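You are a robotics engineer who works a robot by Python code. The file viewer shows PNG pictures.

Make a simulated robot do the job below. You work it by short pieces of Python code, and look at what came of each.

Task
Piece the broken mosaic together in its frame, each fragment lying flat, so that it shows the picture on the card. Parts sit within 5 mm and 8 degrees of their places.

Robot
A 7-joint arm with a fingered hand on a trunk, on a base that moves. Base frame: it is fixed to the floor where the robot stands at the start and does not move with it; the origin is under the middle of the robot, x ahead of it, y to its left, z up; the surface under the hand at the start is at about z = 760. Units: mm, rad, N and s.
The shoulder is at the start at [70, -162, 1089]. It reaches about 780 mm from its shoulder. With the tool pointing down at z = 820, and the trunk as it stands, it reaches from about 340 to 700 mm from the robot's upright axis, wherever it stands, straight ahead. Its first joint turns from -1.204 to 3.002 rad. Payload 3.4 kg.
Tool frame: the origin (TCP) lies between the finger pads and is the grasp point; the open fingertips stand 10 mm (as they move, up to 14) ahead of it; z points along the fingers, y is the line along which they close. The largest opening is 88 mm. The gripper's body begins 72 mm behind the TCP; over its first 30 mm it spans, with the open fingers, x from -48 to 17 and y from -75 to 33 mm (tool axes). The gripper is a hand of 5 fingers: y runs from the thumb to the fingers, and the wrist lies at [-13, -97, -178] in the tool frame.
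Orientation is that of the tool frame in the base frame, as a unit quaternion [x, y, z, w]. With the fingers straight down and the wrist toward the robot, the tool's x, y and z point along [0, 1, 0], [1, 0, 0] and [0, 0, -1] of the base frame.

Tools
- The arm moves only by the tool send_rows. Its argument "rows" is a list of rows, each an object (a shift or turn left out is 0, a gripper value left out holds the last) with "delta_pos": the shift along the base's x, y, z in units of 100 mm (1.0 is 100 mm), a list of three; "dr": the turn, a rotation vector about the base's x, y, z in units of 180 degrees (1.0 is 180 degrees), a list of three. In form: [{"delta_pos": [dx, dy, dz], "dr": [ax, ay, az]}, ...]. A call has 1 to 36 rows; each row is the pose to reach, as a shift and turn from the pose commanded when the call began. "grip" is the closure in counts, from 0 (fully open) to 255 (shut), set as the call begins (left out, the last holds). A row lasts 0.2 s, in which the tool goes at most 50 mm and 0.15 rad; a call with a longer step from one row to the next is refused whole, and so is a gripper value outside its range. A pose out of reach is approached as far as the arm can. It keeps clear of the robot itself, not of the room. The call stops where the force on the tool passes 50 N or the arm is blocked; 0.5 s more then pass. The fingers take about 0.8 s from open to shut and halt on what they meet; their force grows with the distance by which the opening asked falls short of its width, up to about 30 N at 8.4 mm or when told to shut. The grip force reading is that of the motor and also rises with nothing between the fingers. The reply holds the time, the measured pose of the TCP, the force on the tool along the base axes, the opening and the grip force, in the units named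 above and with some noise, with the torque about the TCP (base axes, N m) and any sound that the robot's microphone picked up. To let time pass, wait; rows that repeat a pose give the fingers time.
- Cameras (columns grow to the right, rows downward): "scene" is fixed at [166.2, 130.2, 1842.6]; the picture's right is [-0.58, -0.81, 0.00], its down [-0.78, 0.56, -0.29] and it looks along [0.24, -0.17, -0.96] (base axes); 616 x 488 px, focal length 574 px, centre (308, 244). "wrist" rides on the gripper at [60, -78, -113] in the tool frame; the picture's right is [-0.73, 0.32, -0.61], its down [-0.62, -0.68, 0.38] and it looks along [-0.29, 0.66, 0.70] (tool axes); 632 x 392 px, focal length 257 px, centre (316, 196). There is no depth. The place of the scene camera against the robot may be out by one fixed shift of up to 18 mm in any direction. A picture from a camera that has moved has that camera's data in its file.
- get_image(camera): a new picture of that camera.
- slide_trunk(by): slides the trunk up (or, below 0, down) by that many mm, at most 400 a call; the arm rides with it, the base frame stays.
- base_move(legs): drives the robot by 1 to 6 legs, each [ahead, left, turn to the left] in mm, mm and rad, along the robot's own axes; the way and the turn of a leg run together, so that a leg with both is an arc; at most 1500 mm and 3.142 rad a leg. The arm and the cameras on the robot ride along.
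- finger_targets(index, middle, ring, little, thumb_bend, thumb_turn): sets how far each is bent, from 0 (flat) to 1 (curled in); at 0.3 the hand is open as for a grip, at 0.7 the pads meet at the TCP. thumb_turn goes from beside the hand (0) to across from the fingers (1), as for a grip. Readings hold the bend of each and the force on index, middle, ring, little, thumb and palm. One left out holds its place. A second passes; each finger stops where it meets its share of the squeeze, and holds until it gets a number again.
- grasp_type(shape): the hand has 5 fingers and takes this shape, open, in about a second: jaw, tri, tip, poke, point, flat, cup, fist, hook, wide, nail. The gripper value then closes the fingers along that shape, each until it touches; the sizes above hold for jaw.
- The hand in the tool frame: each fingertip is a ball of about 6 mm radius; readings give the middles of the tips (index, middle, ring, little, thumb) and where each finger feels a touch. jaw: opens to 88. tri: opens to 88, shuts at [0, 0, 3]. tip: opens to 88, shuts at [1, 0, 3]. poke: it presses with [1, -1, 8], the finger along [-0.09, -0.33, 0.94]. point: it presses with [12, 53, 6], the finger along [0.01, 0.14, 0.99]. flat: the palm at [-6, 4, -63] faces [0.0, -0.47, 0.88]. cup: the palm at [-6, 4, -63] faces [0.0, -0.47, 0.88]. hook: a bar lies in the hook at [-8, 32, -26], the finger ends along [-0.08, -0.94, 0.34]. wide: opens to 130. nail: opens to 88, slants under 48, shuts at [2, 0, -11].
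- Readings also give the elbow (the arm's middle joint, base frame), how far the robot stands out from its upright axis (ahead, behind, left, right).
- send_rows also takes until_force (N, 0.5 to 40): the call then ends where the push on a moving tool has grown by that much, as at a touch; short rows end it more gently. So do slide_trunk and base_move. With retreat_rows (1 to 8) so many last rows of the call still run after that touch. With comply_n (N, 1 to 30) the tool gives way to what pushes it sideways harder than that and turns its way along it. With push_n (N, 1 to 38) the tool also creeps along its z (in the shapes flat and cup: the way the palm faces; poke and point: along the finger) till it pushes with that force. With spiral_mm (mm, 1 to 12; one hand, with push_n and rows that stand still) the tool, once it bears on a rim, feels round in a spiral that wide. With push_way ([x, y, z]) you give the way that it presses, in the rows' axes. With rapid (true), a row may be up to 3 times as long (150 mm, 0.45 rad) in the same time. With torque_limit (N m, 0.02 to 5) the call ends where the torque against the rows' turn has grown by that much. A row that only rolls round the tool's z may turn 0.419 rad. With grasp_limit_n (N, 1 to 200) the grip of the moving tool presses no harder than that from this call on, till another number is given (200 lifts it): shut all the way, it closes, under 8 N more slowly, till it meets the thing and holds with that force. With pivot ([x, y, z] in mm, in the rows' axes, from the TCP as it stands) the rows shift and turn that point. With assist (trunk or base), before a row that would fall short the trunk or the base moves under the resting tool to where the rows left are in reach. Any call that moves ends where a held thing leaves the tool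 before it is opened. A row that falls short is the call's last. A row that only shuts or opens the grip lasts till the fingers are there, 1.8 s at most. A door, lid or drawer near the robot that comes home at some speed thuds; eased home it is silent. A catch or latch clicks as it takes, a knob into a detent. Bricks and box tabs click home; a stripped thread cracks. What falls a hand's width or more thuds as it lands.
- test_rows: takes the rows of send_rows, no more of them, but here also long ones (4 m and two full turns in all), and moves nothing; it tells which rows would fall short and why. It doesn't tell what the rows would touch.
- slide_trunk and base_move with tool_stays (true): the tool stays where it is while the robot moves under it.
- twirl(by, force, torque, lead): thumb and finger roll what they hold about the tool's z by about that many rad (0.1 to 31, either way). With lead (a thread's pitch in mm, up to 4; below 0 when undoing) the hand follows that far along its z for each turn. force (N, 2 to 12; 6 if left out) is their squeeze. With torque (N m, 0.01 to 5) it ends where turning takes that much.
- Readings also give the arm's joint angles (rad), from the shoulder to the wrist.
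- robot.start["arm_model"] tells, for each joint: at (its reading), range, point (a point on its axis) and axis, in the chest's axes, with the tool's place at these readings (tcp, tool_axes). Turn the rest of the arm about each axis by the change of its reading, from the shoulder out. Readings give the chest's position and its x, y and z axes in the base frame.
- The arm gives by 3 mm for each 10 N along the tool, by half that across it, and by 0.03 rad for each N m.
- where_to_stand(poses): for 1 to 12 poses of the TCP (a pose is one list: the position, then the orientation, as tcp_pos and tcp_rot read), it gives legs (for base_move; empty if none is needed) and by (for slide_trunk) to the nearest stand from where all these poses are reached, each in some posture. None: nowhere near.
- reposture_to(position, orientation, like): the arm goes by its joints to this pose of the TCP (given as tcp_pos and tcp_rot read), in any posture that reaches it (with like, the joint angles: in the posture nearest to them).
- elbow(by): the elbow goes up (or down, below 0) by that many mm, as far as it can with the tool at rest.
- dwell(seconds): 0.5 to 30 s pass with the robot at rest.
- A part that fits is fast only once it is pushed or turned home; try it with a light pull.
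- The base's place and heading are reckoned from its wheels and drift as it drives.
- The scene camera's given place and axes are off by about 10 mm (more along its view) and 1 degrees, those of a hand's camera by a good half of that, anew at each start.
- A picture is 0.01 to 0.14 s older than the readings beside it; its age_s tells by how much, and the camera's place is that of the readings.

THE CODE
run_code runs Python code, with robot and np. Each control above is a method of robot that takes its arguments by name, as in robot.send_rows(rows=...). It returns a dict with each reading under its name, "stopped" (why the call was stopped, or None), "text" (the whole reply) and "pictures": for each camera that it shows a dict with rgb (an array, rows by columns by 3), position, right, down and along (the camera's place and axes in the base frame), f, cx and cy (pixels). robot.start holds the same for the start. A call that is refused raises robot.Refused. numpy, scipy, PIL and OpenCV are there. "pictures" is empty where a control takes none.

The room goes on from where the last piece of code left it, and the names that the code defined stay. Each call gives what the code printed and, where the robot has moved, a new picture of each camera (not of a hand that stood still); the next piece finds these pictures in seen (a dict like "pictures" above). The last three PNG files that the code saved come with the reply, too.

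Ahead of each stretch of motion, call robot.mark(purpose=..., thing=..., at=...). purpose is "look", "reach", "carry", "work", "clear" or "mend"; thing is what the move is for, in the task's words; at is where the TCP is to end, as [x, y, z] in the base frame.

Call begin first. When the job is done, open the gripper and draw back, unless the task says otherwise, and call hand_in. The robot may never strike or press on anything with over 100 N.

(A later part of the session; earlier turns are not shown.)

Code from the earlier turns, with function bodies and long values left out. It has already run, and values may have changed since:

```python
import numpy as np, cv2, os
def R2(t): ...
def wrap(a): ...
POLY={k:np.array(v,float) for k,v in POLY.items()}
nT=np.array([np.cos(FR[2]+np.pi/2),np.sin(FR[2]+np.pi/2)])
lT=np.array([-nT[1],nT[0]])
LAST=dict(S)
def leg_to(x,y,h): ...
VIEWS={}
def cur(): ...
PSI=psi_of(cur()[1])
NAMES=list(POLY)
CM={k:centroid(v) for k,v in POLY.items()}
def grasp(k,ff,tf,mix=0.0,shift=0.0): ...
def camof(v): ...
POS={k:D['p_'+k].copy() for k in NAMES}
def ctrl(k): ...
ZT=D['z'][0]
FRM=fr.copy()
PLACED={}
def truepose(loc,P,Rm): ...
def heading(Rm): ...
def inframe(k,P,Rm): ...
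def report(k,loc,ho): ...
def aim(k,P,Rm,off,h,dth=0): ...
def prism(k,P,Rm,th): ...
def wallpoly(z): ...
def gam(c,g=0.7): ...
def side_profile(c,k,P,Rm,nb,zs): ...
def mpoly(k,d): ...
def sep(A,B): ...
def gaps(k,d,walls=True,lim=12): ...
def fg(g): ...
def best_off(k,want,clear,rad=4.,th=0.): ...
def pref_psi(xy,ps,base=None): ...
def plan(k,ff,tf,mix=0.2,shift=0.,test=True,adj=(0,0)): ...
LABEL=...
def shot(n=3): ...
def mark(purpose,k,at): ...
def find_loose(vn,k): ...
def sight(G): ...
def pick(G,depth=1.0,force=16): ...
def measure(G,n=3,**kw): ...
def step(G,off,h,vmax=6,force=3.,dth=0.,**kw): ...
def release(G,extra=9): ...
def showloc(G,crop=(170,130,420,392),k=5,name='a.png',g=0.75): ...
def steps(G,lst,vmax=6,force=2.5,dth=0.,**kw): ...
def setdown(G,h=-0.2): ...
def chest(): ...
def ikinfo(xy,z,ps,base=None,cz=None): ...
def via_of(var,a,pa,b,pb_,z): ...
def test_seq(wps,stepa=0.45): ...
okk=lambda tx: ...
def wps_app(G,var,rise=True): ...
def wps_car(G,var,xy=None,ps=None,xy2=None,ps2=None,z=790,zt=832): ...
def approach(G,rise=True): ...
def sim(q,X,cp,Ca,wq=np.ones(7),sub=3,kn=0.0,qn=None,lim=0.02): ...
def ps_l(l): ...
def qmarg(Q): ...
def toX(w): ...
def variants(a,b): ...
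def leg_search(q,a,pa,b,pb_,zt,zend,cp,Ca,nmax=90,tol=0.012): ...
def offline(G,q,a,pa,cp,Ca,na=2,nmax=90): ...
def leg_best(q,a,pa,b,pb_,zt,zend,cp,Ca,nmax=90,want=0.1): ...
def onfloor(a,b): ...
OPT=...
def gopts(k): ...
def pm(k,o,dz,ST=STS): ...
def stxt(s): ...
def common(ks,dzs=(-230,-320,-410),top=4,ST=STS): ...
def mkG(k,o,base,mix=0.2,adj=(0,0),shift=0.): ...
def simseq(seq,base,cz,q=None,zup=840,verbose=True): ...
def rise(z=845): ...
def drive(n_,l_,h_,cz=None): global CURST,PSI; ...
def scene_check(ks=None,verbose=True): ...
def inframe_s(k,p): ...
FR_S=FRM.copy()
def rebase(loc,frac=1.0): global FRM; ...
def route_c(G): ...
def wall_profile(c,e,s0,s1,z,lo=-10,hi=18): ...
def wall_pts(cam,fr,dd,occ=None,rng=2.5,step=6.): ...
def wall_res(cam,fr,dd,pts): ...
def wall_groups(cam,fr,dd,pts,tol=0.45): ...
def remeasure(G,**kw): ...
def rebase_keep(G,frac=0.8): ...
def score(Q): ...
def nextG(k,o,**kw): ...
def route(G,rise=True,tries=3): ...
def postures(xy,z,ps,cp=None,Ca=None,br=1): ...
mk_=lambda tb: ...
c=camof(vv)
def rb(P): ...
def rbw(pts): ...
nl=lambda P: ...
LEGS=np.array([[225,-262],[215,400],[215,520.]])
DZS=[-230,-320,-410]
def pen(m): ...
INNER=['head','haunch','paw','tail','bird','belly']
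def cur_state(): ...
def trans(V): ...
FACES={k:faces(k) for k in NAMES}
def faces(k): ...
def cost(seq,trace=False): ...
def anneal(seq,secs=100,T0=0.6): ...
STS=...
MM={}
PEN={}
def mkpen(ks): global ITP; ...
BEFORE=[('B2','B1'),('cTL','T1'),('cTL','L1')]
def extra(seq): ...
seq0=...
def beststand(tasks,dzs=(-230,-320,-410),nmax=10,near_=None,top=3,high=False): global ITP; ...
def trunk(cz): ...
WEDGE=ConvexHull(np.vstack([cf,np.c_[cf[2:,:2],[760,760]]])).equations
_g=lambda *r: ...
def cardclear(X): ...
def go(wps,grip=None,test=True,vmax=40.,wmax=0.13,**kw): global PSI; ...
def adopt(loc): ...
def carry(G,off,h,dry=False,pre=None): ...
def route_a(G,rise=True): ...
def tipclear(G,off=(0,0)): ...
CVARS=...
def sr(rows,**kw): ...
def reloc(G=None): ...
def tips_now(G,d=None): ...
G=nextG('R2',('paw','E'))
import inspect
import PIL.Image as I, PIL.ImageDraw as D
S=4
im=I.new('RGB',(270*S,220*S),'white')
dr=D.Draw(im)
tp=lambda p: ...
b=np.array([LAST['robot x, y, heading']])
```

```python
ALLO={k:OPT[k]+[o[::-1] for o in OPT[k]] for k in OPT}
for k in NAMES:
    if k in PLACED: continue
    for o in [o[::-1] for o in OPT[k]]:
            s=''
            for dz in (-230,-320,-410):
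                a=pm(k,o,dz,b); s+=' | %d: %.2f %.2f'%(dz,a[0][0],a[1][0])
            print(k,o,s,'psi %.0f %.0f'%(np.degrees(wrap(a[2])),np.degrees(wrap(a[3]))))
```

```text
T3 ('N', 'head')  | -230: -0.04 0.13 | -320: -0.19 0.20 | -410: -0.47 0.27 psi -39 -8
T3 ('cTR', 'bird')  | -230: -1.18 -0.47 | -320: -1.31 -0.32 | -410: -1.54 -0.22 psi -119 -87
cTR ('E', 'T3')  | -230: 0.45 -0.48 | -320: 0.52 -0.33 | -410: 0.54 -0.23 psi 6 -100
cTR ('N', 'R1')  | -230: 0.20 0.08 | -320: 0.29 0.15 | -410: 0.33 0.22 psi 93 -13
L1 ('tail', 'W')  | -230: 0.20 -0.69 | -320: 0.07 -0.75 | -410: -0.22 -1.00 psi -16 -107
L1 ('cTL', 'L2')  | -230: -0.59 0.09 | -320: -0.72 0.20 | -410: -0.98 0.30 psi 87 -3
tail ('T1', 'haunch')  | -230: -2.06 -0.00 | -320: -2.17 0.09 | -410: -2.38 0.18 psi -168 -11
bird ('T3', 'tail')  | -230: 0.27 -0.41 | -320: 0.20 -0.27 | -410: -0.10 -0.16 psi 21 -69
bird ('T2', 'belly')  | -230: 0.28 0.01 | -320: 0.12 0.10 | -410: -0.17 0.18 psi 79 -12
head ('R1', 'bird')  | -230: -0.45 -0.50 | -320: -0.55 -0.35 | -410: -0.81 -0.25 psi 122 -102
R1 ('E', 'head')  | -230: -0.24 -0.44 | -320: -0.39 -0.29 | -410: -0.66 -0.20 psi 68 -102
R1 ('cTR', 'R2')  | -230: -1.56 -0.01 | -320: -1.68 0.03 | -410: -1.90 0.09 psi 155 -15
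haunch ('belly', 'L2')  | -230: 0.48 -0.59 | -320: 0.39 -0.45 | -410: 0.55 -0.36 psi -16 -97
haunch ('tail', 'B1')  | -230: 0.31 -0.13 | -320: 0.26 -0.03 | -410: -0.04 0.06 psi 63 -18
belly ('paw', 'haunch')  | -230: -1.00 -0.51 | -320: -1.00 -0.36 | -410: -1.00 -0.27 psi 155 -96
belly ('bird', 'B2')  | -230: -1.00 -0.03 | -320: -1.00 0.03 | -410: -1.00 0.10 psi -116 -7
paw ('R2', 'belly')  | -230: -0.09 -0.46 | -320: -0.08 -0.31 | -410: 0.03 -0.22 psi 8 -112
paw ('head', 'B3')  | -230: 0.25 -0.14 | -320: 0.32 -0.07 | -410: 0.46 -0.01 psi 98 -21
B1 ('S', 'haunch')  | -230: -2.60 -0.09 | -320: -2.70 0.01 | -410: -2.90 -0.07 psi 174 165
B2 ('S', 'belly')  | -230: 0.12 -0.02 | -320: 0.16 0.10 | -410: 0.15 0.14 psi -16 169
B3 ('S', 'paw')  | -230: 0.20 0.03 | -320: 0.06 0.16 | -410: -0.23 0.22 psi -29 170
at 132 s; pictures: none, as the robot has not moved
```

```python
ko=('cTR',('N','R1')); 
import matplotlib
m=MM[ko][0].ravel(); p_=PEN[ko][0].ravel()
for lo in np.arange(0.1,0.5,0.04):
    s=(m>=lo)&(m<lo+0.005)
    if s.any(): print(round(lo,2),p_[s].mean())
print(FACES if not isinstance(FACES,dict) else list(FACES.items())[:2], WEDGE)
```

```text
0.1 22.594831
0.14 5.148208
0.18 15.694466
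0.22 0.6779231
0.26 22.92924
0.3 20.647863
0.34 25.378963
0.38 0.0
0.42 0.0
0.46 17.581175
[('cTL', [(0, array([ 0.9816729 , -0.19057366]), np.float64(-90.64519294321116), np.float64(46.777001189736886), 'T1'), (1, array([0., 1.]), np.float64(99.55), np.float64(51.53832264722584), 'N'), (2, array([-1., -0.]), np.float64(124.55), np.float64(51.38974470414541), 'W'), (3, array([ 0.1272887 , -0.99186571]), np.float64(-63.62231353531571), np.float64(42.97341648335129), 'L1')]), ('T1', [(0, array([0.85684133, 0.5155802 ]), np.float64(14.26198757027343), np.float64(46.88727857471137), 'T2'), (1, array([0., 1.]), np.float64(99.55), np.float64(28.83829967735062), 'N'), (2, array([-0.9816729 ,  0.19057366]), np.float64(89.74519294321115), np.float64(47.090021335801715), 'cTL'), (3, array([-0.82793826, -0.56081926]), np.float64(37.21555360783452), np.float64(15.259932133265188), 'L1'), (4, array([ 0.0263615 , -0.99965248]), np.float64(-42.58607700514617), np.float64(38.9539298927825), 'tail'), (5, array([ 0.77310946, -0.63427262]), np.float64(-52.41276533054148), np.float64(22.842092018593405), 'bird')])] [[-1.11509349e-02  2.41042767e-03 -9.99934921e-01  7.68177845e+02]
 [-2.18243204e-01 -9.75894412e-01 -0.00000000e+00  5.31804311e+01]
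 [ 2.18243204e-01  9.75894412e-01 -0.00000000e+00 -4.22351787e+02]
 [-1.09453661e-02  2.44850112e-03 -9.99937100e-01  7.68036527e+02]
 [-8.46346589e-01  1.89371340e-01  4.97831243e-01  1.09316142e+02]
 [-8.46346589e-01  1.89371340e-01  4.97831243e-01  1.09316142e+02]
 [ 9.75880268e-01 -2.18306442e-01 -0.00000000e+00 -7.20792583e+02]
 [ 9.75880268e-01 -2.18306442e-01 -0.00000000e+00 -7.20792583e+02]]
at 132 s; pictures: none, as the robot has not moved
```

```python
import time,random
okst=np.array([np.hypot(*(LEGS-[s[:2]@nT,s[:2]@lT]).T).min()>=335 for s in STS]); print(okst.mean(), np.unique(np.round(STS[:,:2]@nT)),np.unique(np.round(STS[:,:2]@lT)),np.unique(np.round(np.degrees(STS[:,2]))))
def refresh():
    for k in NAMES:
        if k in PLACED: continue
        for o in gopts(k):
            a=[pm(k,o,dz) for dz in DZS]
            MM[(k,o)]=[np.array([x[t] for x in a]) for t in (0,1)]
            PEN[(k,o)]=[(np.where(m>=0.2,np.maximum(0.35-m,0)*6,3+(0.2-m)*25)+50*~okst).astype(np.float32) for m in MM[(k,o)]]
refresh()
seq0=[('cTR',('N','R1')),('B2',('S','belly')),('L1',('tail','W')),('R1',('E','head')),('B1',('haunch','S')),('B3',('S','paw')),('T3',('N','head')),('head',('bird','R1')),('belly',('haunch','paw')),('paw',('B3','head')),('tail',('haunch','T1')),('haunch',('tail','B1')),('bird',('T2','belly'))]
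print(cost(seq0)); cost(seq0,True)
c,sq=anneal(seq0,60); print(c); cost(sq,True)
```

```text
1.0 [-325. -306. -275. -225. -175. -125.  -75.  -25.   25.] [-450. -400. -350. -300. -250. -200. -150. -100.  -50.   -0.   50.  100.
  150.  200.  250.  300.  350.  400.  450.  500.  550.] [-20. -10.   0.  10.  20.  30.  40.  50.  60.  70.]
Traceback (most recent call last):
  File "code99", line 10, in <module>
    refresh()
    ~~~~~~~^^
  File "code99", line 9, in refresh
    PEN[(k,o)]=[(np.where(m>=0.2,np.maximum(0.35-m,0)*6,3+(0.2-m)*25)+50*~okst).astype(np.float32) for m in MM[(k,o)]]
                 ~~~~~~~~~~~~~~~~~~~~~~~~~~~~~~~~~~~~~~~~~~~~~~~~~~~~^~~~~~~~~
ValueError: operands could not be broadcast together with shapes (3,6130) (1187,)
at 132 s; pictures: none, as the robot has not moved
```

```python
def refresh():
    for k in NAMES:
        if k in PLACED: continue
        for o in gopts(k):
            a=[pm(k,o,dz,STS) for dz in DZS]
            MM[(k,o)]=[np.array([x[t] for x in a]) for t in (0,1)]
            PEN[(k,o)]=[(np.where(m>=0.2,np.maximum(0.35-m,0)*6,3+(0.2-m)*25)).astype(np.float32) for m in MM[(k,o)]]
refresh()
seq0=[('cTR',('N','R1')),('B2',('S','belly')),('L1',('tail','W')),('R1',('E','head')),('B1',('haunch','S')),('B3',('S','paw')),('T3',('N','head')),('head',('bird','R1')),('belly',('haunch','paw')),('paw',('B3','head')),('tail',('haunch','T1')),('haunch',('tail','B1')),('bird',('T2','belly'))]
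print(cost(seq0)); cost(seq0,True)
c,sq=anneal(seq0,60); print(c); cost(sq,True)
```

```text
19.39921626802582
('cTR', ('N', 'R1')) pick (n -175 l -250 h 40) -410 0.37 | place (n -125 l 100 h 10) -410 0.36
('B2', ('S', 'belly')) pick (n -125 l 100 h 10) -410 0.42 | place same 0.27
('L1', ('tail', 'W')) pick (n -125 l 100 h 10) -410 0.57 | place (n -275 l 550 h 30) -410 0.16
('R1', ('E', 'head')) pick (n -125 l 500 h 0) -410 0.47 | place same 0.31
('B1', ('haunch', 'S')) pick (n 25 l 50 h 30) -320 0.46 | place (n -325 l 300 h 30) -320 0.4
('B3', ('S', 'paw')) pick (n -125 l -200 h 70) -320 0.42 | place same 0.37
('T3', ('N', 'head')) pick (n -125 l -200 h 70) -320 0.37 | place (n -125 l 300 h 0) -320 0.51
('head', ('bird', 'R1')) pick (n -125 l 300 h 0) -320 0.39 | place same 0.29
('belly', ('haunch', 'paw')) pick (n -125 l 300 h 0) -320 0.29 | place same 0.4
('paw', ('B3', 'head')) pick (n -125 l 300 h 0) -320 0.47 | place (n 25 l 50 h -10) -320 0.29
('tail', ('haunch', 'T1')) pick (n 25 l 50 h -10) -320 0.35 | place same 0.33
('haunch', ('tail', 'B1')) pick (n 25 l 50 h -10) -320 0.35 | place (n -325 l 100 h 50) -320 0.36
('bird', ('T2', 'belly')) pick (n -325 l 100 h 50) -320 0.68 | place same 0.59
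18.81700401172453
('cTR', ('N', 'R1')) pick (n -175 l -250 h 40) -410 0.37 | place (n -125 l 100 h 10) -410 0.36
('B2', ('S', 'belly')) pick (n -125 l 100 h 10) -410 0.42 | place same 0.27
('L1', ('tail', 'W')) pick (n -125 l 100 h 10) -410 0.57 | place (n -275 l 550 h 30) -410 0.16
('B1', ('haunch', 'S')) pick (n 25 l 100 h 10) -230 0.36 | place (n -125 l 500 h 0) -410 0.34
('R1', ('E', 'head')) pick (n -125 l 500 h 0) -410 0.47 | place same 0.31
('tail', ('haunch', 'T1')) pick (n -75 l -100 h 40) -410 0.39 | place same 0.34
('B3', ('S', 'paw')) pick (n -75 l -100 h 40) -410 0.47 | place same 0.36
('T3', ('N', 'head')) pick (n -75 l -100 h 40) -410 0.4 | place (n -125 l 250 h 10) -410 0.51
('belly', ('haunch', 'paw')) pick (n -125 l 250 h 10) -410 0.33 | place same 0.43
('head', ('bird', 'R1')) pick (n -125 l 250 h 10) -410 0.41 | place (n -75 l -450 h 60) -410 0.75
('paw', ('belly', 'R2')) pick (n -75 l -450 h 60) -410 0.28 | place same 0.75
('haunch', ('tail', 'B1')) pick (n -75 l -450 h 60) -410 0.56 | place (n -325 l 150 h 10) -410 0.37
('bird', ('T2', 'belly')) pick (n -325 l 150 h 10) -410 0.39 | place same 0.61
at 132 s; pictures: none, as the robot has not moved
```

```python
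G=nextG('cTR',('N','R1'))
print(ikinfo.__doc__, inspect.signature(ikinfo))
if route_a(G): approach(G)
```

```text
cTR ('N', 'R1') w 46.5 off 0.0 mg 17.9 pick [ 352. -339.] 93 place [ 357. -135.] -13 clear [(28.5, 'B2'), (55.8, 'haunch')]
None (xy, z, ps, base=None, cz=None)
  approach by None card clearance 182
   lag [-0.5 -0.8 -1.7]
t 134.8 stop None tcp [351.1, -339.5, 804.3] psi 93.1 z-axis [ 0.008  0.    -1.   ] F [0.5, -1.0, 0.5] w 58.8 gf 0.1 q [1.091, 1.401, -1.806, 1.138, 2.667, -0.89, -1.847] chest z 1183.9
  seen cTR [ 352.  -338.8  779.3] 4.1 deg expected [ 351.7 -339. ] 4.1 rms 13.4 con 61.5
at 135 s; pictures: scene, wrist
```

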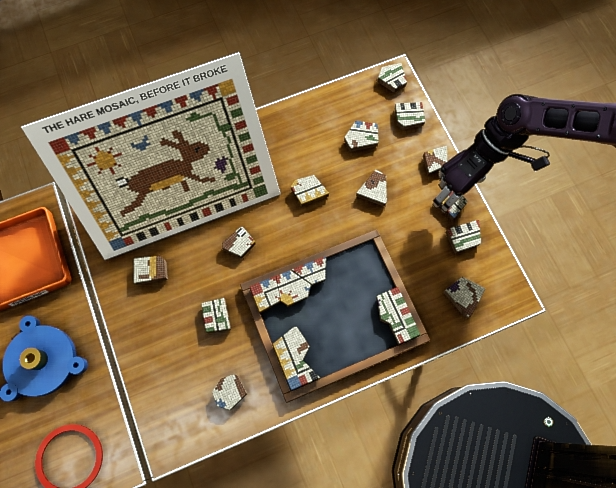

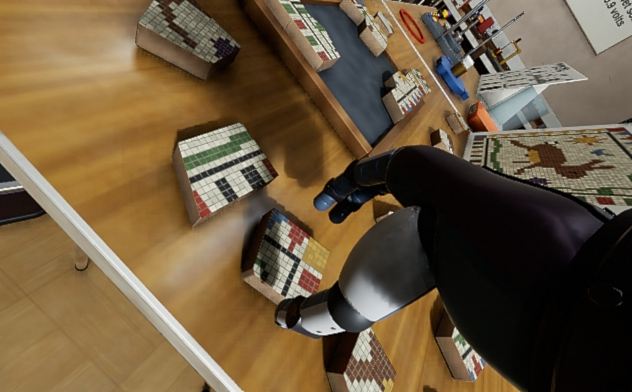

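```python
for vc in CVARS[:8]:
    tx=test_seq([((*G['xy'],778),G['ps'])]+wps_car(G,vc)); print(vc,tx[:200])
    if okk(tx): break
```

```text
None every row is in reach
fingertips at the last pose, as now bent (base frame): [[393.0, -136.0, 788.0], [390.0, -149.0, 788.0], [347.0, -154.0, 837.0], [343.0, -164.0, 843.0], [322.0, -127.0, 789.0]]
at 135 s; pictures: scene, wrist
```

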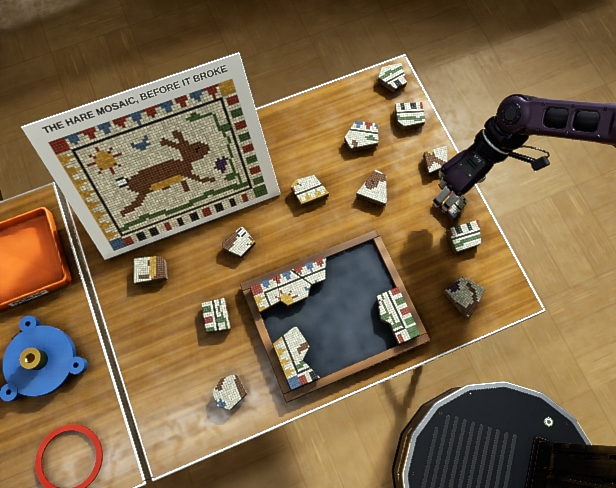

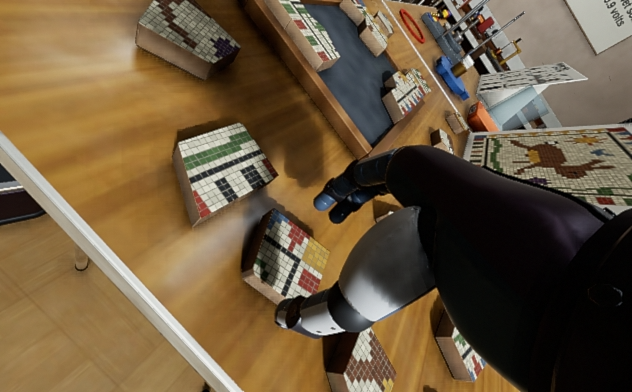

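```python
pick(G)
off,cl=best_off('cTR',(1,1),3.0); print(off,cl); tipclear(G,off)
carry(G,off,13)
measure(G)
showloc(G,(0,0,420,392),3)
```

```text
lag [0.  1.3 2.3]
t 136.4 stop None tcp [352.0, -337.3, 780.6] psi 93.0 z-axis [-0.006 -0.    -1.   ] F [-1.8, 0.2, 0.3] w 58.8 gf 0.1 q [1.007, 1.328, -1.791, 1.037, 2.745, -0.899, -1.918] chest z 1183.9
t 138.0 stop None tcp [351.8, -337.3, 780.7] psi 93.1 z-axis [-0.006 -0.    -1.   ] F [-0.1, 0.7, -0.1] w 37.6 gf 15.8 q [1.007, 1.328, -1.792, 1.038, 2.744, -0.897, -1.918] chest z 1183.9
  ff [7.7, 7.9, 0.0, 0.0, 15.6, 0.0] tips [[8.2, 26.0, 3.7], [-7.4, 26.6, 3.2], [1.2, -27.6, 2.7]] touch [[6.8, 21.9, 3.5], [-8.1, 22.1, 2.4], None, None, [0.2, -24.1, 3.0]]
  in hand [-0.29 -0.75 -0.61] tilt [0.2 0.4] turned -0.3 rms 10.0 con 58.1
[-1.6 -1.5] 3.049999999999997
  tips to laid fragments {'index': (61.4, 'T2'), 'middle': (76.0, 'T2'), 'thumb': (48.6, 'R2')}
  carry by None card clearance 127
   lag [ 0.2  1.5 -2.7]
t 141.9 stop None tcp [357.0, -131.9, 801.6] psi -12.2 z-axis [-0.004 -0.001 -1.   ] F [-0.9, 0.2, 0.4] w 37.2 gf 15.8 q [1.122, 0.96, -1.66, 1.682, 0.578, -1.309, 1.909] chest z 1184.0
  ff [7.6, 7.8, 0.0, 0.0, 15.4, 0.1] tips [[7.6, 24.5, 3.0], [-7.4, 26.6, 3.2], [-0.1, -27.4, 2.7]] touch [[7.0, 21.8, 3.3], [-8.0, 21.8, 3.1], None, None, [-0.1, -23.6, 2.7]]
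  loc e [-1.24 -0.24  0.79] [-0.1   0.18  0.11] sd [0.17 0.14 0.16] 0.09 T1:0.4 T2:1.0 L1:0.8 wall9(5):0.6 wall10(6):0.7
  moved {'T1': ([-0.3, 0.5], -0.1), 'T2': ([-0.4, -0.9], -0.6), 'L1': ([0.7, 0.2], 0.0)}
  held cTR off -2.29 -2.96 mm 0.71 deg over bed 10.54 tilt [-0.5  1.4] rms 10.6 sd [0.14 0.16 0.24]
  gaps {'E': 3.43, 'N': 4.2} in hand [-0.65 -0.92 -0.03]
at 142 s; pictures: scene, wrist, a.png
```

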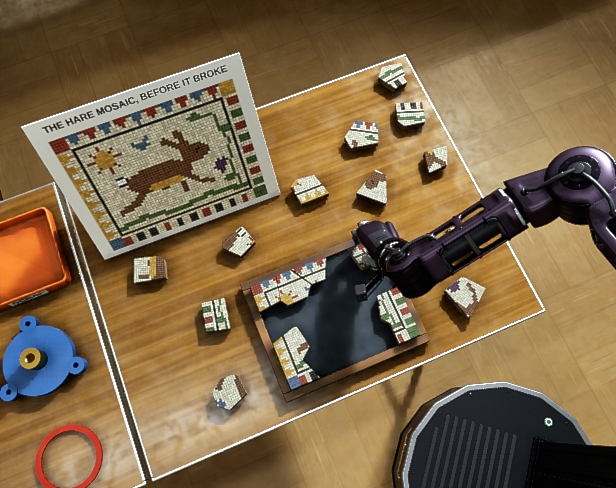

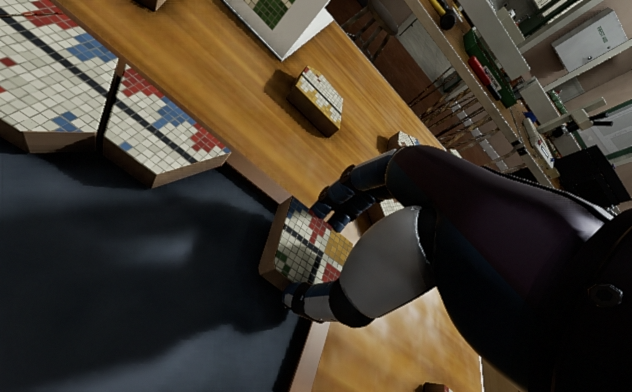

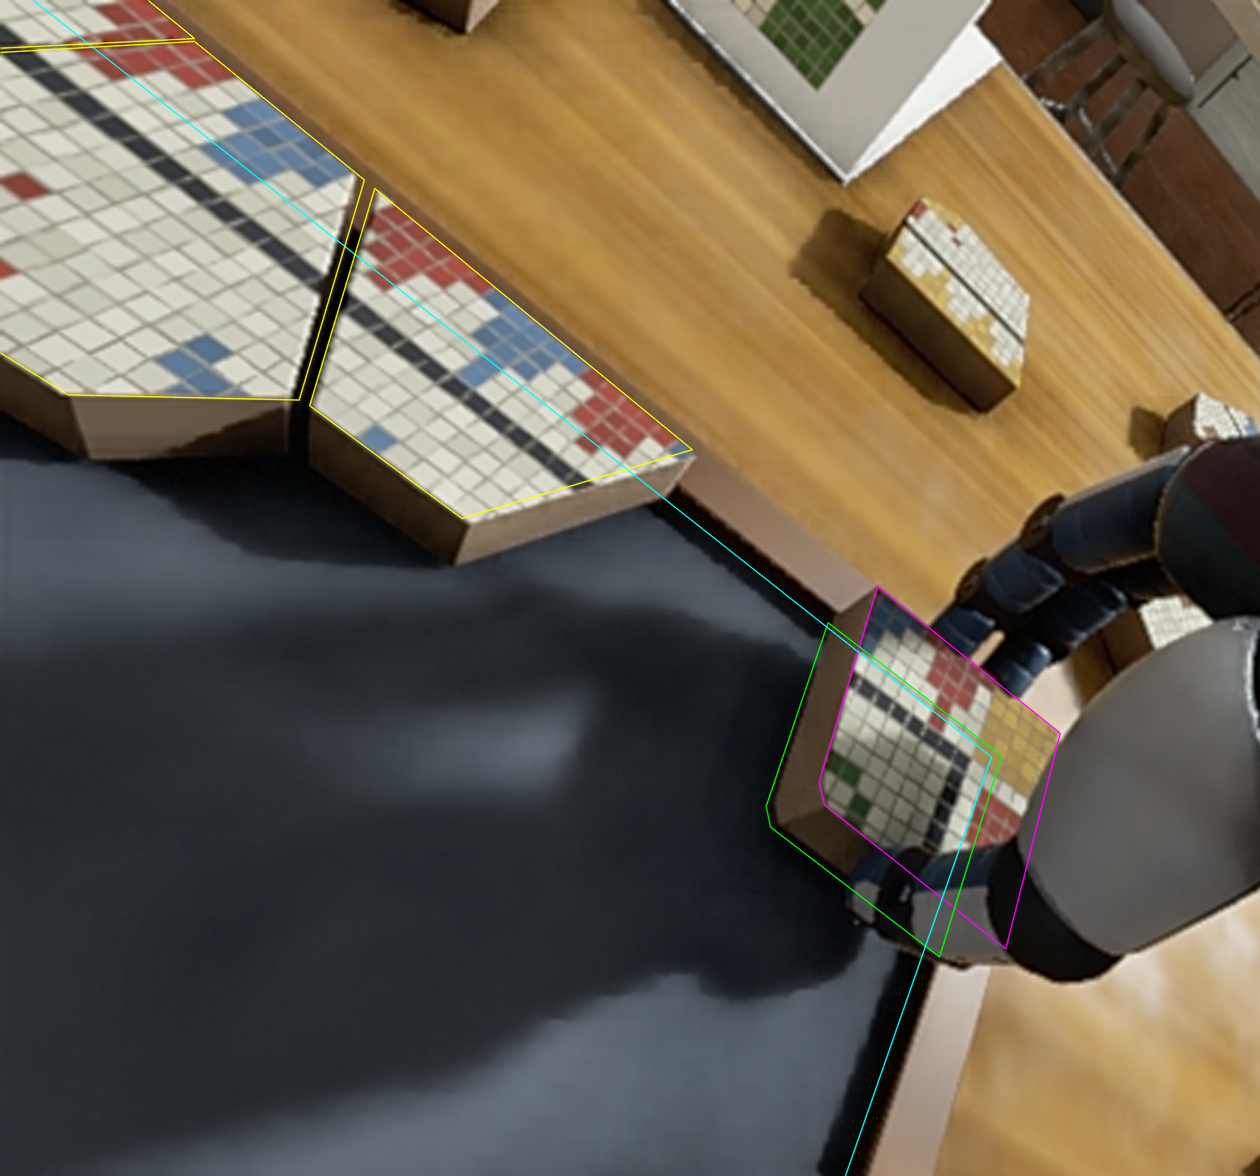

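```python
steps(G,[((-1.5,-2.0),3.5),((1.0,1.0),2.5)],vmax=4)
measure(G)
showloc(G,(0,0,420,392),3)
```

```text
lag [-1.3 -0.6  2.1]
t 143.2 stop None tcp [358.9, -136.6, 795.7] psi -12.8 z-axis [-0.004 -0.001 -1.   ] F [-0.6, 2.6, -0.7] w 37.2 gf 16.2 q [1.107, 0.958, -1.658, 1.655, 0.571, -1.29, 1.915] chest z 1184.0
  loc e [ 0.67  0.27 -0.21] [-0.12  0.11  0.03] sd [0.18 0.13 0.16] 0.09 T1:0.5 T2:1.0 L1:0.9 wall9(4):0.5 wall10(6):0.7
  moved {'T1': ([-0.3, 0.6], -0.1), 'T2': ([-0.5, -0.9], -0.7), 'L1': ([0.5, 0.1], -0.0)}
  held cTR off 0.80 1.53 mm -0.34 deg over bed 3.59 tilt [1.4 1.4] rms 10.8 sd [0.14 0.17 0.26]
  gaps {'E': 0.52, 'N': -0.15} in hand [-0.44 -1.    0.01]
at 143 s; pictures: scene, wrist, a.png
```

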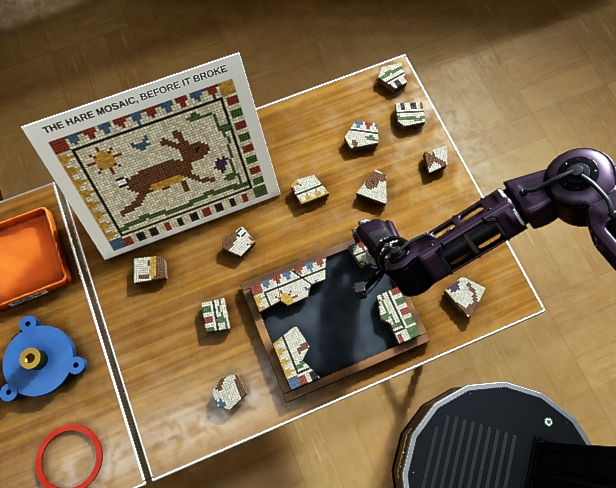

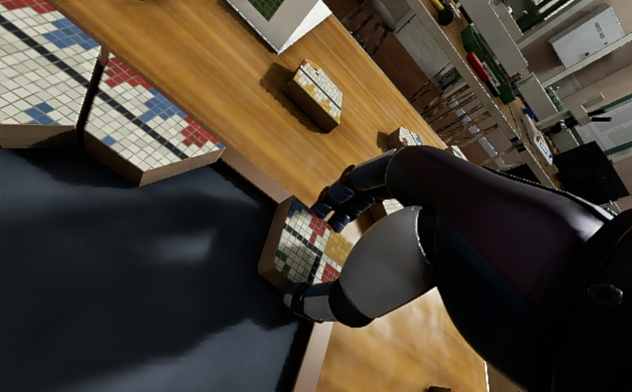

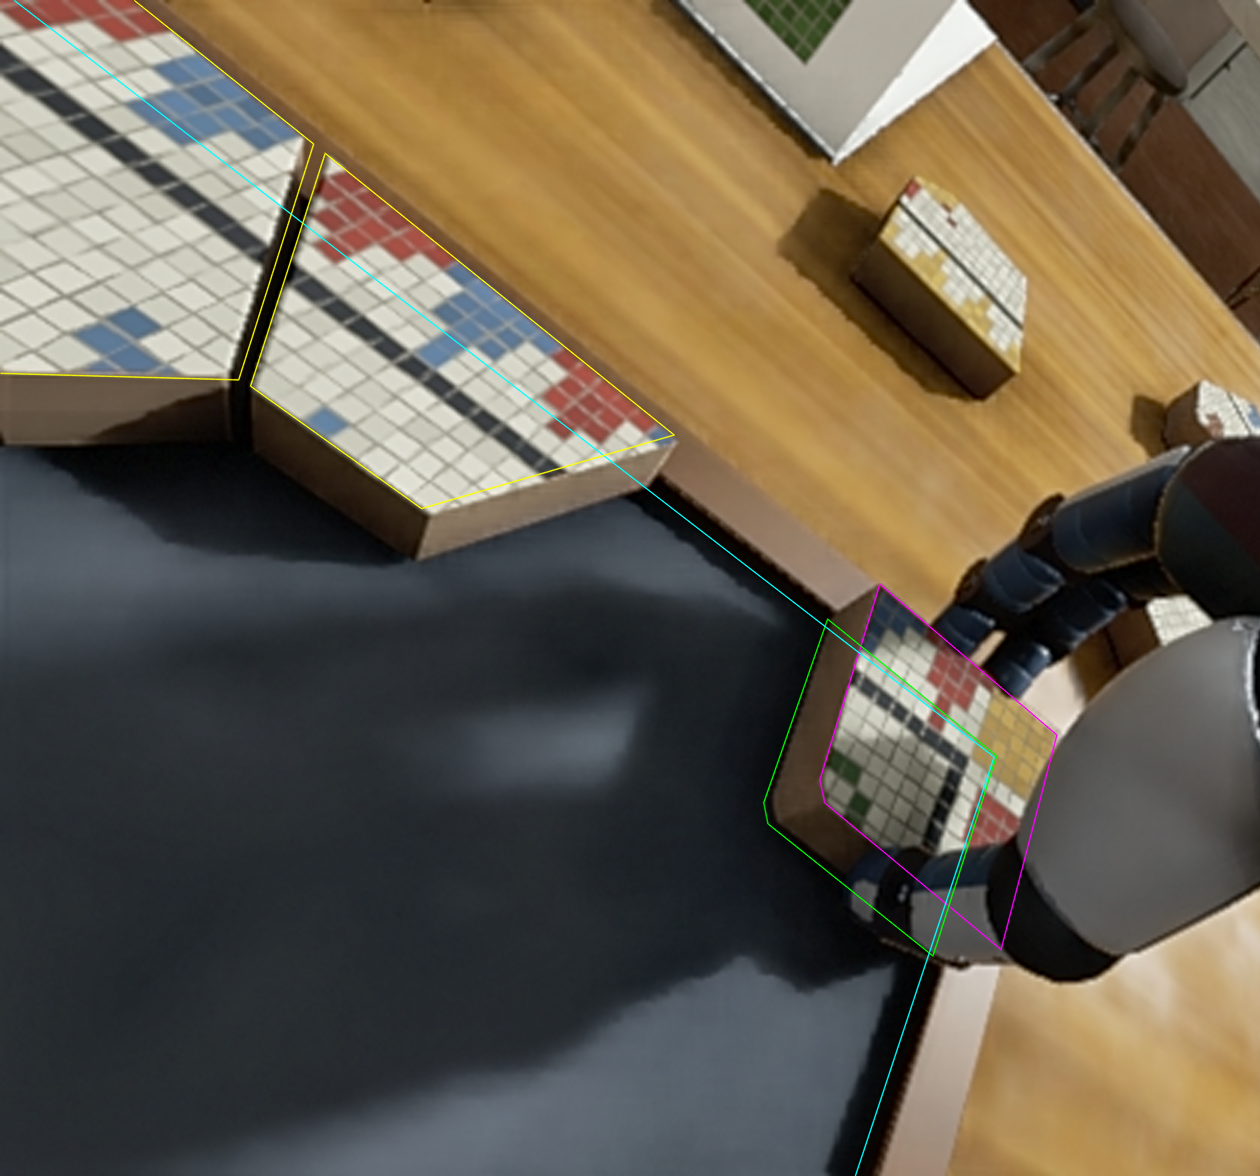

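```python
steps(G,[((0.6,1.3),0)],force=2.5); measure(G)
```

```text
lag [ 2.2 -0.8 -0.5]
t 143.8 stop None tcp [360.9, -137.2, 791.6] psi -12.8 z-axis [ 0.006  0.002 -1.   ] F [-0.3, 2.6, 1.3] w 37.1 gf 15.8 q [1.098, 0.955, -1.66, 1.655, 0.55, -1.286, 1.93] chest z 1184.8
  loc e [-1.35  1.01  1.19] [-0.05  0.07  0.07] sd [0.18 0.13 0.16] 0.09 T1:0.5 T2:1.0 L1:0.8 wall9(4):0.5 wall10(7):0.7
  moved {'T1': ([-0.2, 0.6], -0.1), 'T2': ([-0.5, -0.9], -0.6), 'L1': ([0.4, 0.3], -0.1)}
  held cTR off 0.44 1.51 mm -0.26 deg over bed 0.96 tilt [-0.1  0.8] rms 11.6 sd [0.14 0.16 0.25]
  gaps {'E': 0.9, 'N': -0.09} in hand [-0.21 -0.99 -0.07]
at 144 s; pictures: scene, wrist
```

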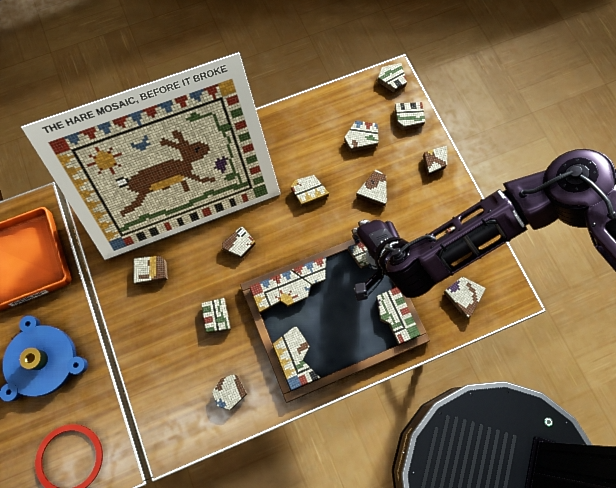

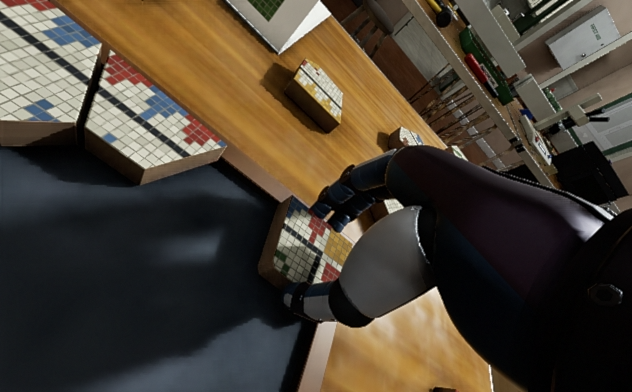

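```python
G['h']=0; release(G); showloc(G,(0,0,420,392),3)
refresh()
rest=[x for x in seq0 if x[0] not in PLACED]
c,sq=anneal(rest,60); print(c); cost(sq,True)
```

```text
t 145.2 stop None tcp [359.7, -138.0, 791.4] psi -12.8 z-axis [ 0.009  0.002 -1.   ] F [-0.6, -0.3, -0.6] w 57.8 gf 0.0 q [1.096, 0.955, -1.66, 1.655, 0.548, -1.288, 1.932] chest z 1183.3
  ff [0.1, 0.0, 0.1, 0.0, 0.0, 0.1] tips [[7.7, 34.8, 3.9], [-7.0, 33.3, 4.3], [0.3, -34.7, 3.2]] touch None
  loc e [-0.63  1.06  0.5 ] [-0.15  0.17 -0.  ] sd [0.18 0.13 0.16] 0.09 T1:0.4 T2:1.1 L1:0.9 wall9(3):0.9 wall10(6):0.8
  moved {'T1': ([-0.3, 0.5], -0.1), 'T2': ([-0.5, -0.9], -0.7), 'L1': ([0.5, 0.1], -0.0)}
  held cTR off 0.24 1.34 mm -0.09 deg over bed 0.25 tilt [-0.3  0.3] rms 9.5 sd [0.12 0.14 0.21]
  gaps {'E': 1.17, 'N': 0.17}
18.55119876727873
('B2', ('S', 'belly')) pick (n -25 l 100 h 0) -410 0.35 | place same 0.32
('L1', ('tail', 'W')) pick (n -25 l 100 h 0) -410 0.39 | place (n -275 l 550 h 30) -410 0.16
('B1', ('haunch', 'S')) pick (n 25 l 100 h 10) -230 0.36 | place (n -125 l 500 h 0) -410 0.34
('R1', ('E', 'head')) pick (n -125 l 500 h 0) -410 0.47 | place same 0.31
('B3', ('S', 'paw')) pick (n -75 l -100 h 40) -410 0.47 | place same 0.36
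('tail', ('haunch', 'T1')) pick (n -75 l -100 h 40) -410 0.39 | place same 0.34
('T3', ('N', 'head')) pick (n -75 l -100 h 40) -410 0.4 | place (n -125 l 250 h 10) -410 0.51
('head', ('bird', 'R1')) pick (n -125 l 250 h 10) -410 0.41 | place same 0.4
('belly', ('haunch', 'paw')) pick (n -125 l 250 h 10) -410 0.33 | place (n -75 l -450 h 60) -410 0.75
('paw', ('belly', 'R2')) pick (n -75 l -450 h 60) -410 0.28 | place same 0.75
('haunch', ('tail', 'B1')) pick (n -75 l -450 h 60) -410 0.56 | place (n -325 l 150 h 10) -410 0.37
('bird', ('T2', 'belly')) pick (n -325 l 150 h 10) -410 0.39 | place same 0.61
at 145 s; pictures: scene, wrist, a.png
```

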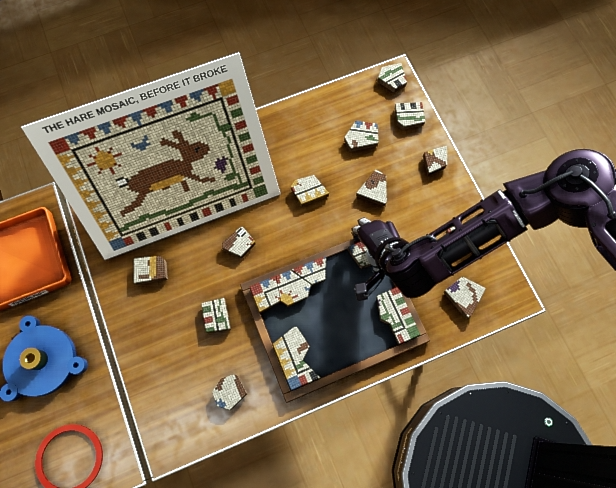

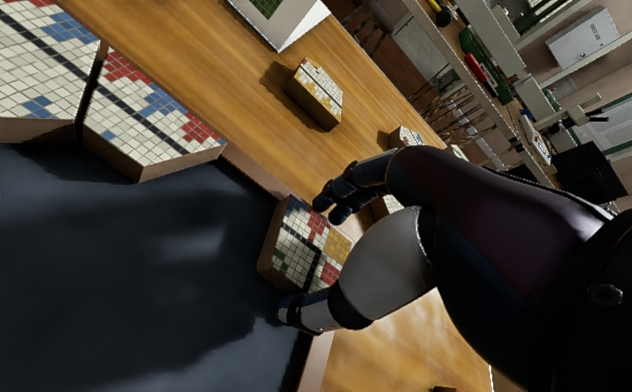

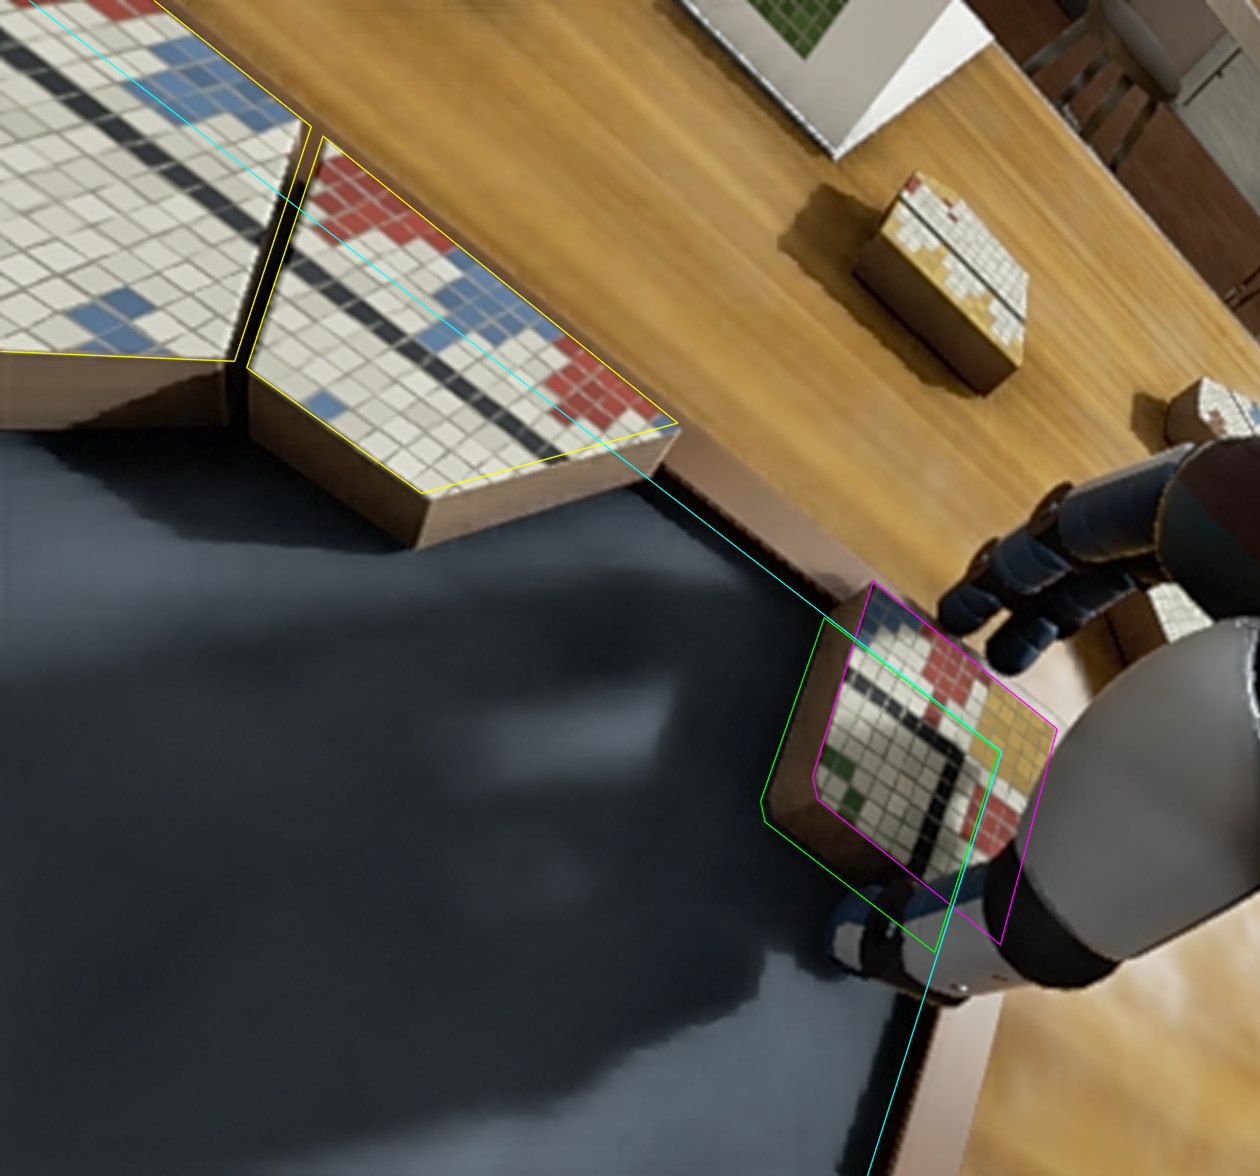

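```python
PLACED['T2']=PLACED['T2']+np.array([-0.2,-1.2,np.radians(-0.6)])
T=lambda k,o,ts=(0,1):[(k,o,t) for t in ts]
for name,tasks in (('B2',T('B2',('S','belly'))),('B3',T('B3',('S','paw'))),('T3',T('T3',('N','head'))),('B2+B3',T('B2',('S','belly'))+T('B3',('S','paw'))),('B3+T3',T('T3',('N','head'))+T('B3',('S','paw')))):
    print(name); beststand(tasks,top=2)
```

```text
B2
-230 (n -65 l 100 h 0) [0.22 0.18]
-230 (n -115 l 25 h 20) [0.16 0.17]
-320 (n 10 l 125 h -30) [0.3  0.31]
-320 (n -90 l 75 h 0) [0.31 0.27]
-410 (n -115 l -25 h 10) [0.31 0.32]
-410 (n -165 l -50 h 20) [0.33 0.3 ]
B3
-230 (n -115 l -175 h 50) [0.49 0.28]
-230 (n -115 l -225 h 60) [0.46 0.28]
-320 (n -115 l -225 h 70) [0.42 0.38]
-320 (n -115 l -250 h 70) [0.43 0.38]
-410 (n -90 l -125 h 40) [0.59 0.4 ]
-410 (n -65 l -75 h 20) [0.56 0.4 ]
T3
-230 (n -190 l -100 h 50) [0.25 0.26]
-230 (n -190 l -125 h 50) [0.25 0.23]
-320 (n -165 l -25 h 40) [0.28 0.23]
-320 (n -165 l 0 h 40) [0.26 0.23]
-410 (n -115 l 75 h 30) [0.24 0.23]
-410 (n -115 l 50 h 30) [0.29 0.22]
B2+B3
-230 (n -140 l -25 h 30) [0.14 0.16 0.39 0.13]
-230 (n -165 l -100 h 40) [0.11 0.14 0.37 0.12]
-320 (n -40 l 100 h -10) [0.26 0.29 0.27 0.24]
-320 (n -15 l 100 h -20) [0.24 0.31 0.28 0.26]
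-410 (n -65 l 25 h 10) [0.26 0.37 0.3  0.29]
-410 (n -90 l 0 h 20) [0.26 0.36 0.25 0.28]
B3+T3
-230 (n -165 l -150 h 50) [0.3  0.15 0.44 0.14]
-230 (n -165 l -175 h 50) [0.27 0.14 0.43 0.14]
-320 (n -65 l 50 h -10) [0.35 0.19 0.2  0.25]
-320 (n -140 l -100 h 20) [0.23 0.16 0.28 0.26]
-410 (n -140 l -150 h 40) [0.16 0.14 0.2  0.32]
-410 (n -140 l -125 h 40) [0.19 0.14 0.17 0.31]
at 145 s; pictures: none, as the robot has not moved
```

```python
def drivecheck(n_,l_,h_,z=845,p=None,ps=None):
    b=np.array(LAST['robot x, y, heading']); p=cur()[0] if p is None else p; ps=PSI if ps is None else ps
    a=leg_to(*onfloor(n_,l_),np.radians(h_)); rel=R2(-b[2])@(p[:2]-b[:2]); X=[];B_=[]
    for s in np.linspace(0,1,21):
        th=a[2]*s; V=np.eye(2) if abs(th)<1e-4 else np.array([[np.sin(th)/th,-(1-np.cos(th))/th],[(1-np.cos(th))/th,np.sin(th)/th]])
        bb=b[:2]+R2(b[2])@(V@(np.array(a[:2])*s)); B_.append([bb@nT,bb@lT]); X.append(np.r_[bb+R2(b[2]+th)@rel,z,ps+th])
    B_=np.array(B_); X=np.array(X)
    print('  card %.0f'%cardclear(X),'legs %.0f'%np.linalg.norm(B_[:,None]-LEGS[None],axis=2).min(),'max n %.0f'%B_[:,0].max(),'hand ends',X[-1,:2].round(),round(np.degrees(X[-1,3])))
    return X
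def atstand(n_,l_,h_,dz,lim=0.2):
    s=np.array([[*onfloor(n_,l_),np.radians(h_)]])
    for k in NAMES:
        if k in PLACED: continue
        for o in gopts(k):
            a=pm(k,o,dz,s)
            if max(a[0][0],a[1][0])>lim: print('  ',k,o,'pick %.2f place %.2f'%(a[0][0],a[1][0]),'psi %.0f %.0f'%(np.degrees(wrap(a[2])),np.degrees(wrap(a[3]))))
drivecheck(-65,25,10); atstand(-65,25,10,-410)
print(LAST['elbow'] if 'elbow' in LAST else LAST.keys())
```

```text
card 86 legs 400 max n -65 hand ends [ 492. -192.] -41
   T3 ('N', 'head') pick 0.43 place 0.07 psi -39 -8
   T3 ('bird', 'cTR') pick -0.59 place 0.56 psi 77 109
   L1 ('W', 'tail') pick -0.61 place 0.49 psi 167 77
   L1 ('tail', 'W') pick 0.37 place -0.13 psi -16 -107
   tail ('haunch', 'T1') pick 0.45 place 0.29 psi 9 165
   bird ('tail', 'T3') pick 0.04 place 0.56 psi -168 101
   bird ('belly', 'T2') pick -0.21 place 0.20 psi -97 172
   bird ('T2', 'belly') pick 0.55 place -0.10 psi 79 -12
   head ('bird', 'R1') pick 0.09 place 0.33 psi -62 73
   R1 ('head', 'E') pick -0.37 place 0.40 psi -111 79
   R1 ('E', 'head') pick 0.71 place -0.14 psi 68 -102
   haunch ('L2', 'belly') pick -0.46 place 0.31 psi 168 87
   haunch ('belly', 'L2') pick 0.76 place -0.07 psi -16 -97
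   haunch ('B1', 'tail') pick -0.12 place 0.40 psi -125 154
   belly ('haunch', 'paw') pick -0.43 place 0.24 psi -27 82
   belly ('B2', 'bird') pick -0.25 place 0.30 psi 62 171
   paw ('belly', 'R2') pick -0.04 place 0.23 psi -160 81
   paw ('B3', 'head') pick -0.42 place 0.27 psi -67 173
   paw ('head', 'B3') pick 0.23 place -0.33 psi 98 -21
   B1 ('S', 'haunch') pick -2.29 place 0.41 psi 174 165
   B2 ('S', 'belly') pick 0.26 place 0.37 psi -16 169
   B3 ('S', 'paw') pick 0.30 place 0.29 psi -29 170
[207.2, -353.2, 1087.9]
at 145 s; pictures: none, as the robot has not moved
```

```python
mark('clear','cTR',(*cur()[0][:2],840)); rise(840)
mark('reach','B3',(*POS['B3'][:2],ZT-1)); drive(-65,25,10)
loc=reloc()
```

```text
lag [ 1.2 -1.1  1.7]
t 146.2 stop None tcp [360.9, -139.1, 841.7] psi -12.3 z-axis [-0.006 -0.005 -1.   ] F [-0.7, 0.9, -0.7] w 57.8 gf 0.1 q [1.223, 1.019, -1.676, 1.763, 0.649, -1.361, 1.871] chest z 1183.3
t 148.3 stop None tcp [492.1, -173.3, 840.4] psi -39.2 z-axis [-0.007  0.001 -1.   ] F [0.0, -0.1, 0.1] w 57.8 gf 0.1 q [1.222, 1.019, -1.676, 1.761, 0.649, -1.358, 1.869] chest z 1185.2
  base [-63.0, 43.2, 0.198] (n -71 l 28 h 11)
  loc e [ -6.24 -10.91   0.37] [ 0.01 -0.01 -0.69] sd [0.64 0.58 0.23] 0.34 L1:0.1
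  moved {'L1': ([0.0, 0.0], 0.0)}
  frame now [306.6 -13.3] -101.08
at 148 s; pictures: scene, wrist
```

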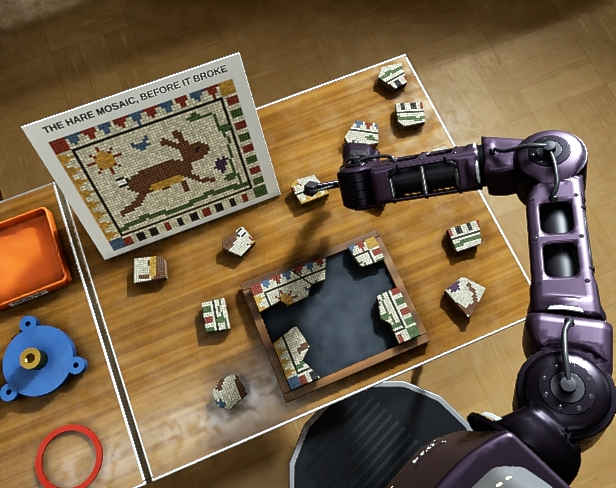

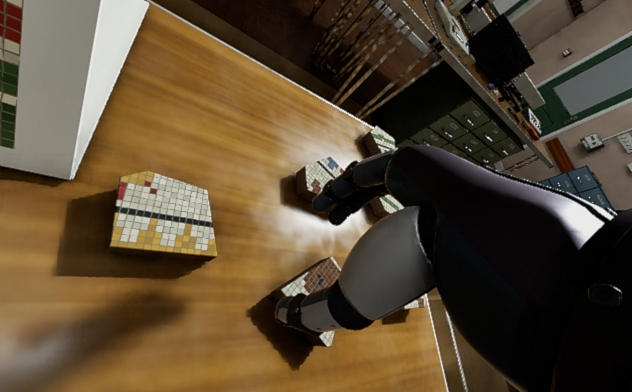

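```python
v=VIEWS[list(VIEWS)[-1]]; c=camof(v)
def back(c,uv,z):
    d=c['along']+c['right']*(uv[0]-c['cx'])/c['f']+c['down']*(uv[1]-c['cy'])/c['f']; return c['position']+d*(z-c['position'][2])/d[2]
pc=back(c,(73,178),760.5); print(pc, np.round(WEDGE[:,:3]@pc+WEDGE[:,3],1))
print(back(c,(149,3),760.5))
print(FR_S)
```

```text
[564.55800646 -61.05288338 760.5       ] [   1.3  -10.4 -358.7    1.3   -1.5   -1.5 -156.5 -156.5]
[752.99978034 -99.11855487 760.5       ]
[309.72663407 -15.60653005  -1.78006346 125.98015807 101.43082482
  14.         778.17558286]
at 148 s; pictures: none, as the robot has not moved
```

```python
def wedge_rebase(loc):
    global WEDGE
    e=loc['e']; p0=loc['p0'][:2]; Rm=R2(-e[5]); t=p0-Rm@(p0+e[:2])   # x' = Rm x + t
    n=WEDGE[:,:2]@Rm.T; WEDGE=np.c_[n,WEDGE[:,2],WEDGE[:,3]-n@t]
wedge_rebase(loc); print(np.round(WEDGE[:,:3]@pc+WEDGE[:,3],1))
_rebase=rebase
def rebase(loc,frac=1.0): _rebase(loc,frac); wedge_rebase(loc)
G=nextG('B3',('S','paw'))
if route_a(G,False): approach(G,False)
```

```text
[   1.3    2.1 -371.3    1.3    0.5    0.5 -158.7 -158.7]
B3 ('S', 'paw') w 50.1 off 0.0 mg 17.1 pick [ 560. -376.] -28 place [222. -52.] 171 clear [(22.6, 'B1'), (48.5, 'haunch')]
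  approach by None card clearance 92
   lag [ 2.4 -1.2  1.7]
t 150.4 stop None tcp [562.1, -377.5, 807.7] psi -28.8 z-axis [-0.002 -0.001 -1.   ] F [-0.3, -0.6, -0.2] w 57.8 gf 0.1 q [1.138, 1.077, -1.667, 0.951, 1.07, -0.581, 0.991] chest z 1185.3
  seen B3 [ 557.6 -376.8  779.2] 59.4 deg expected [ 559.4 -376.2] 59.6 rms 11.3 con 58.6
at 150 s; pictures: scene, wrist
```

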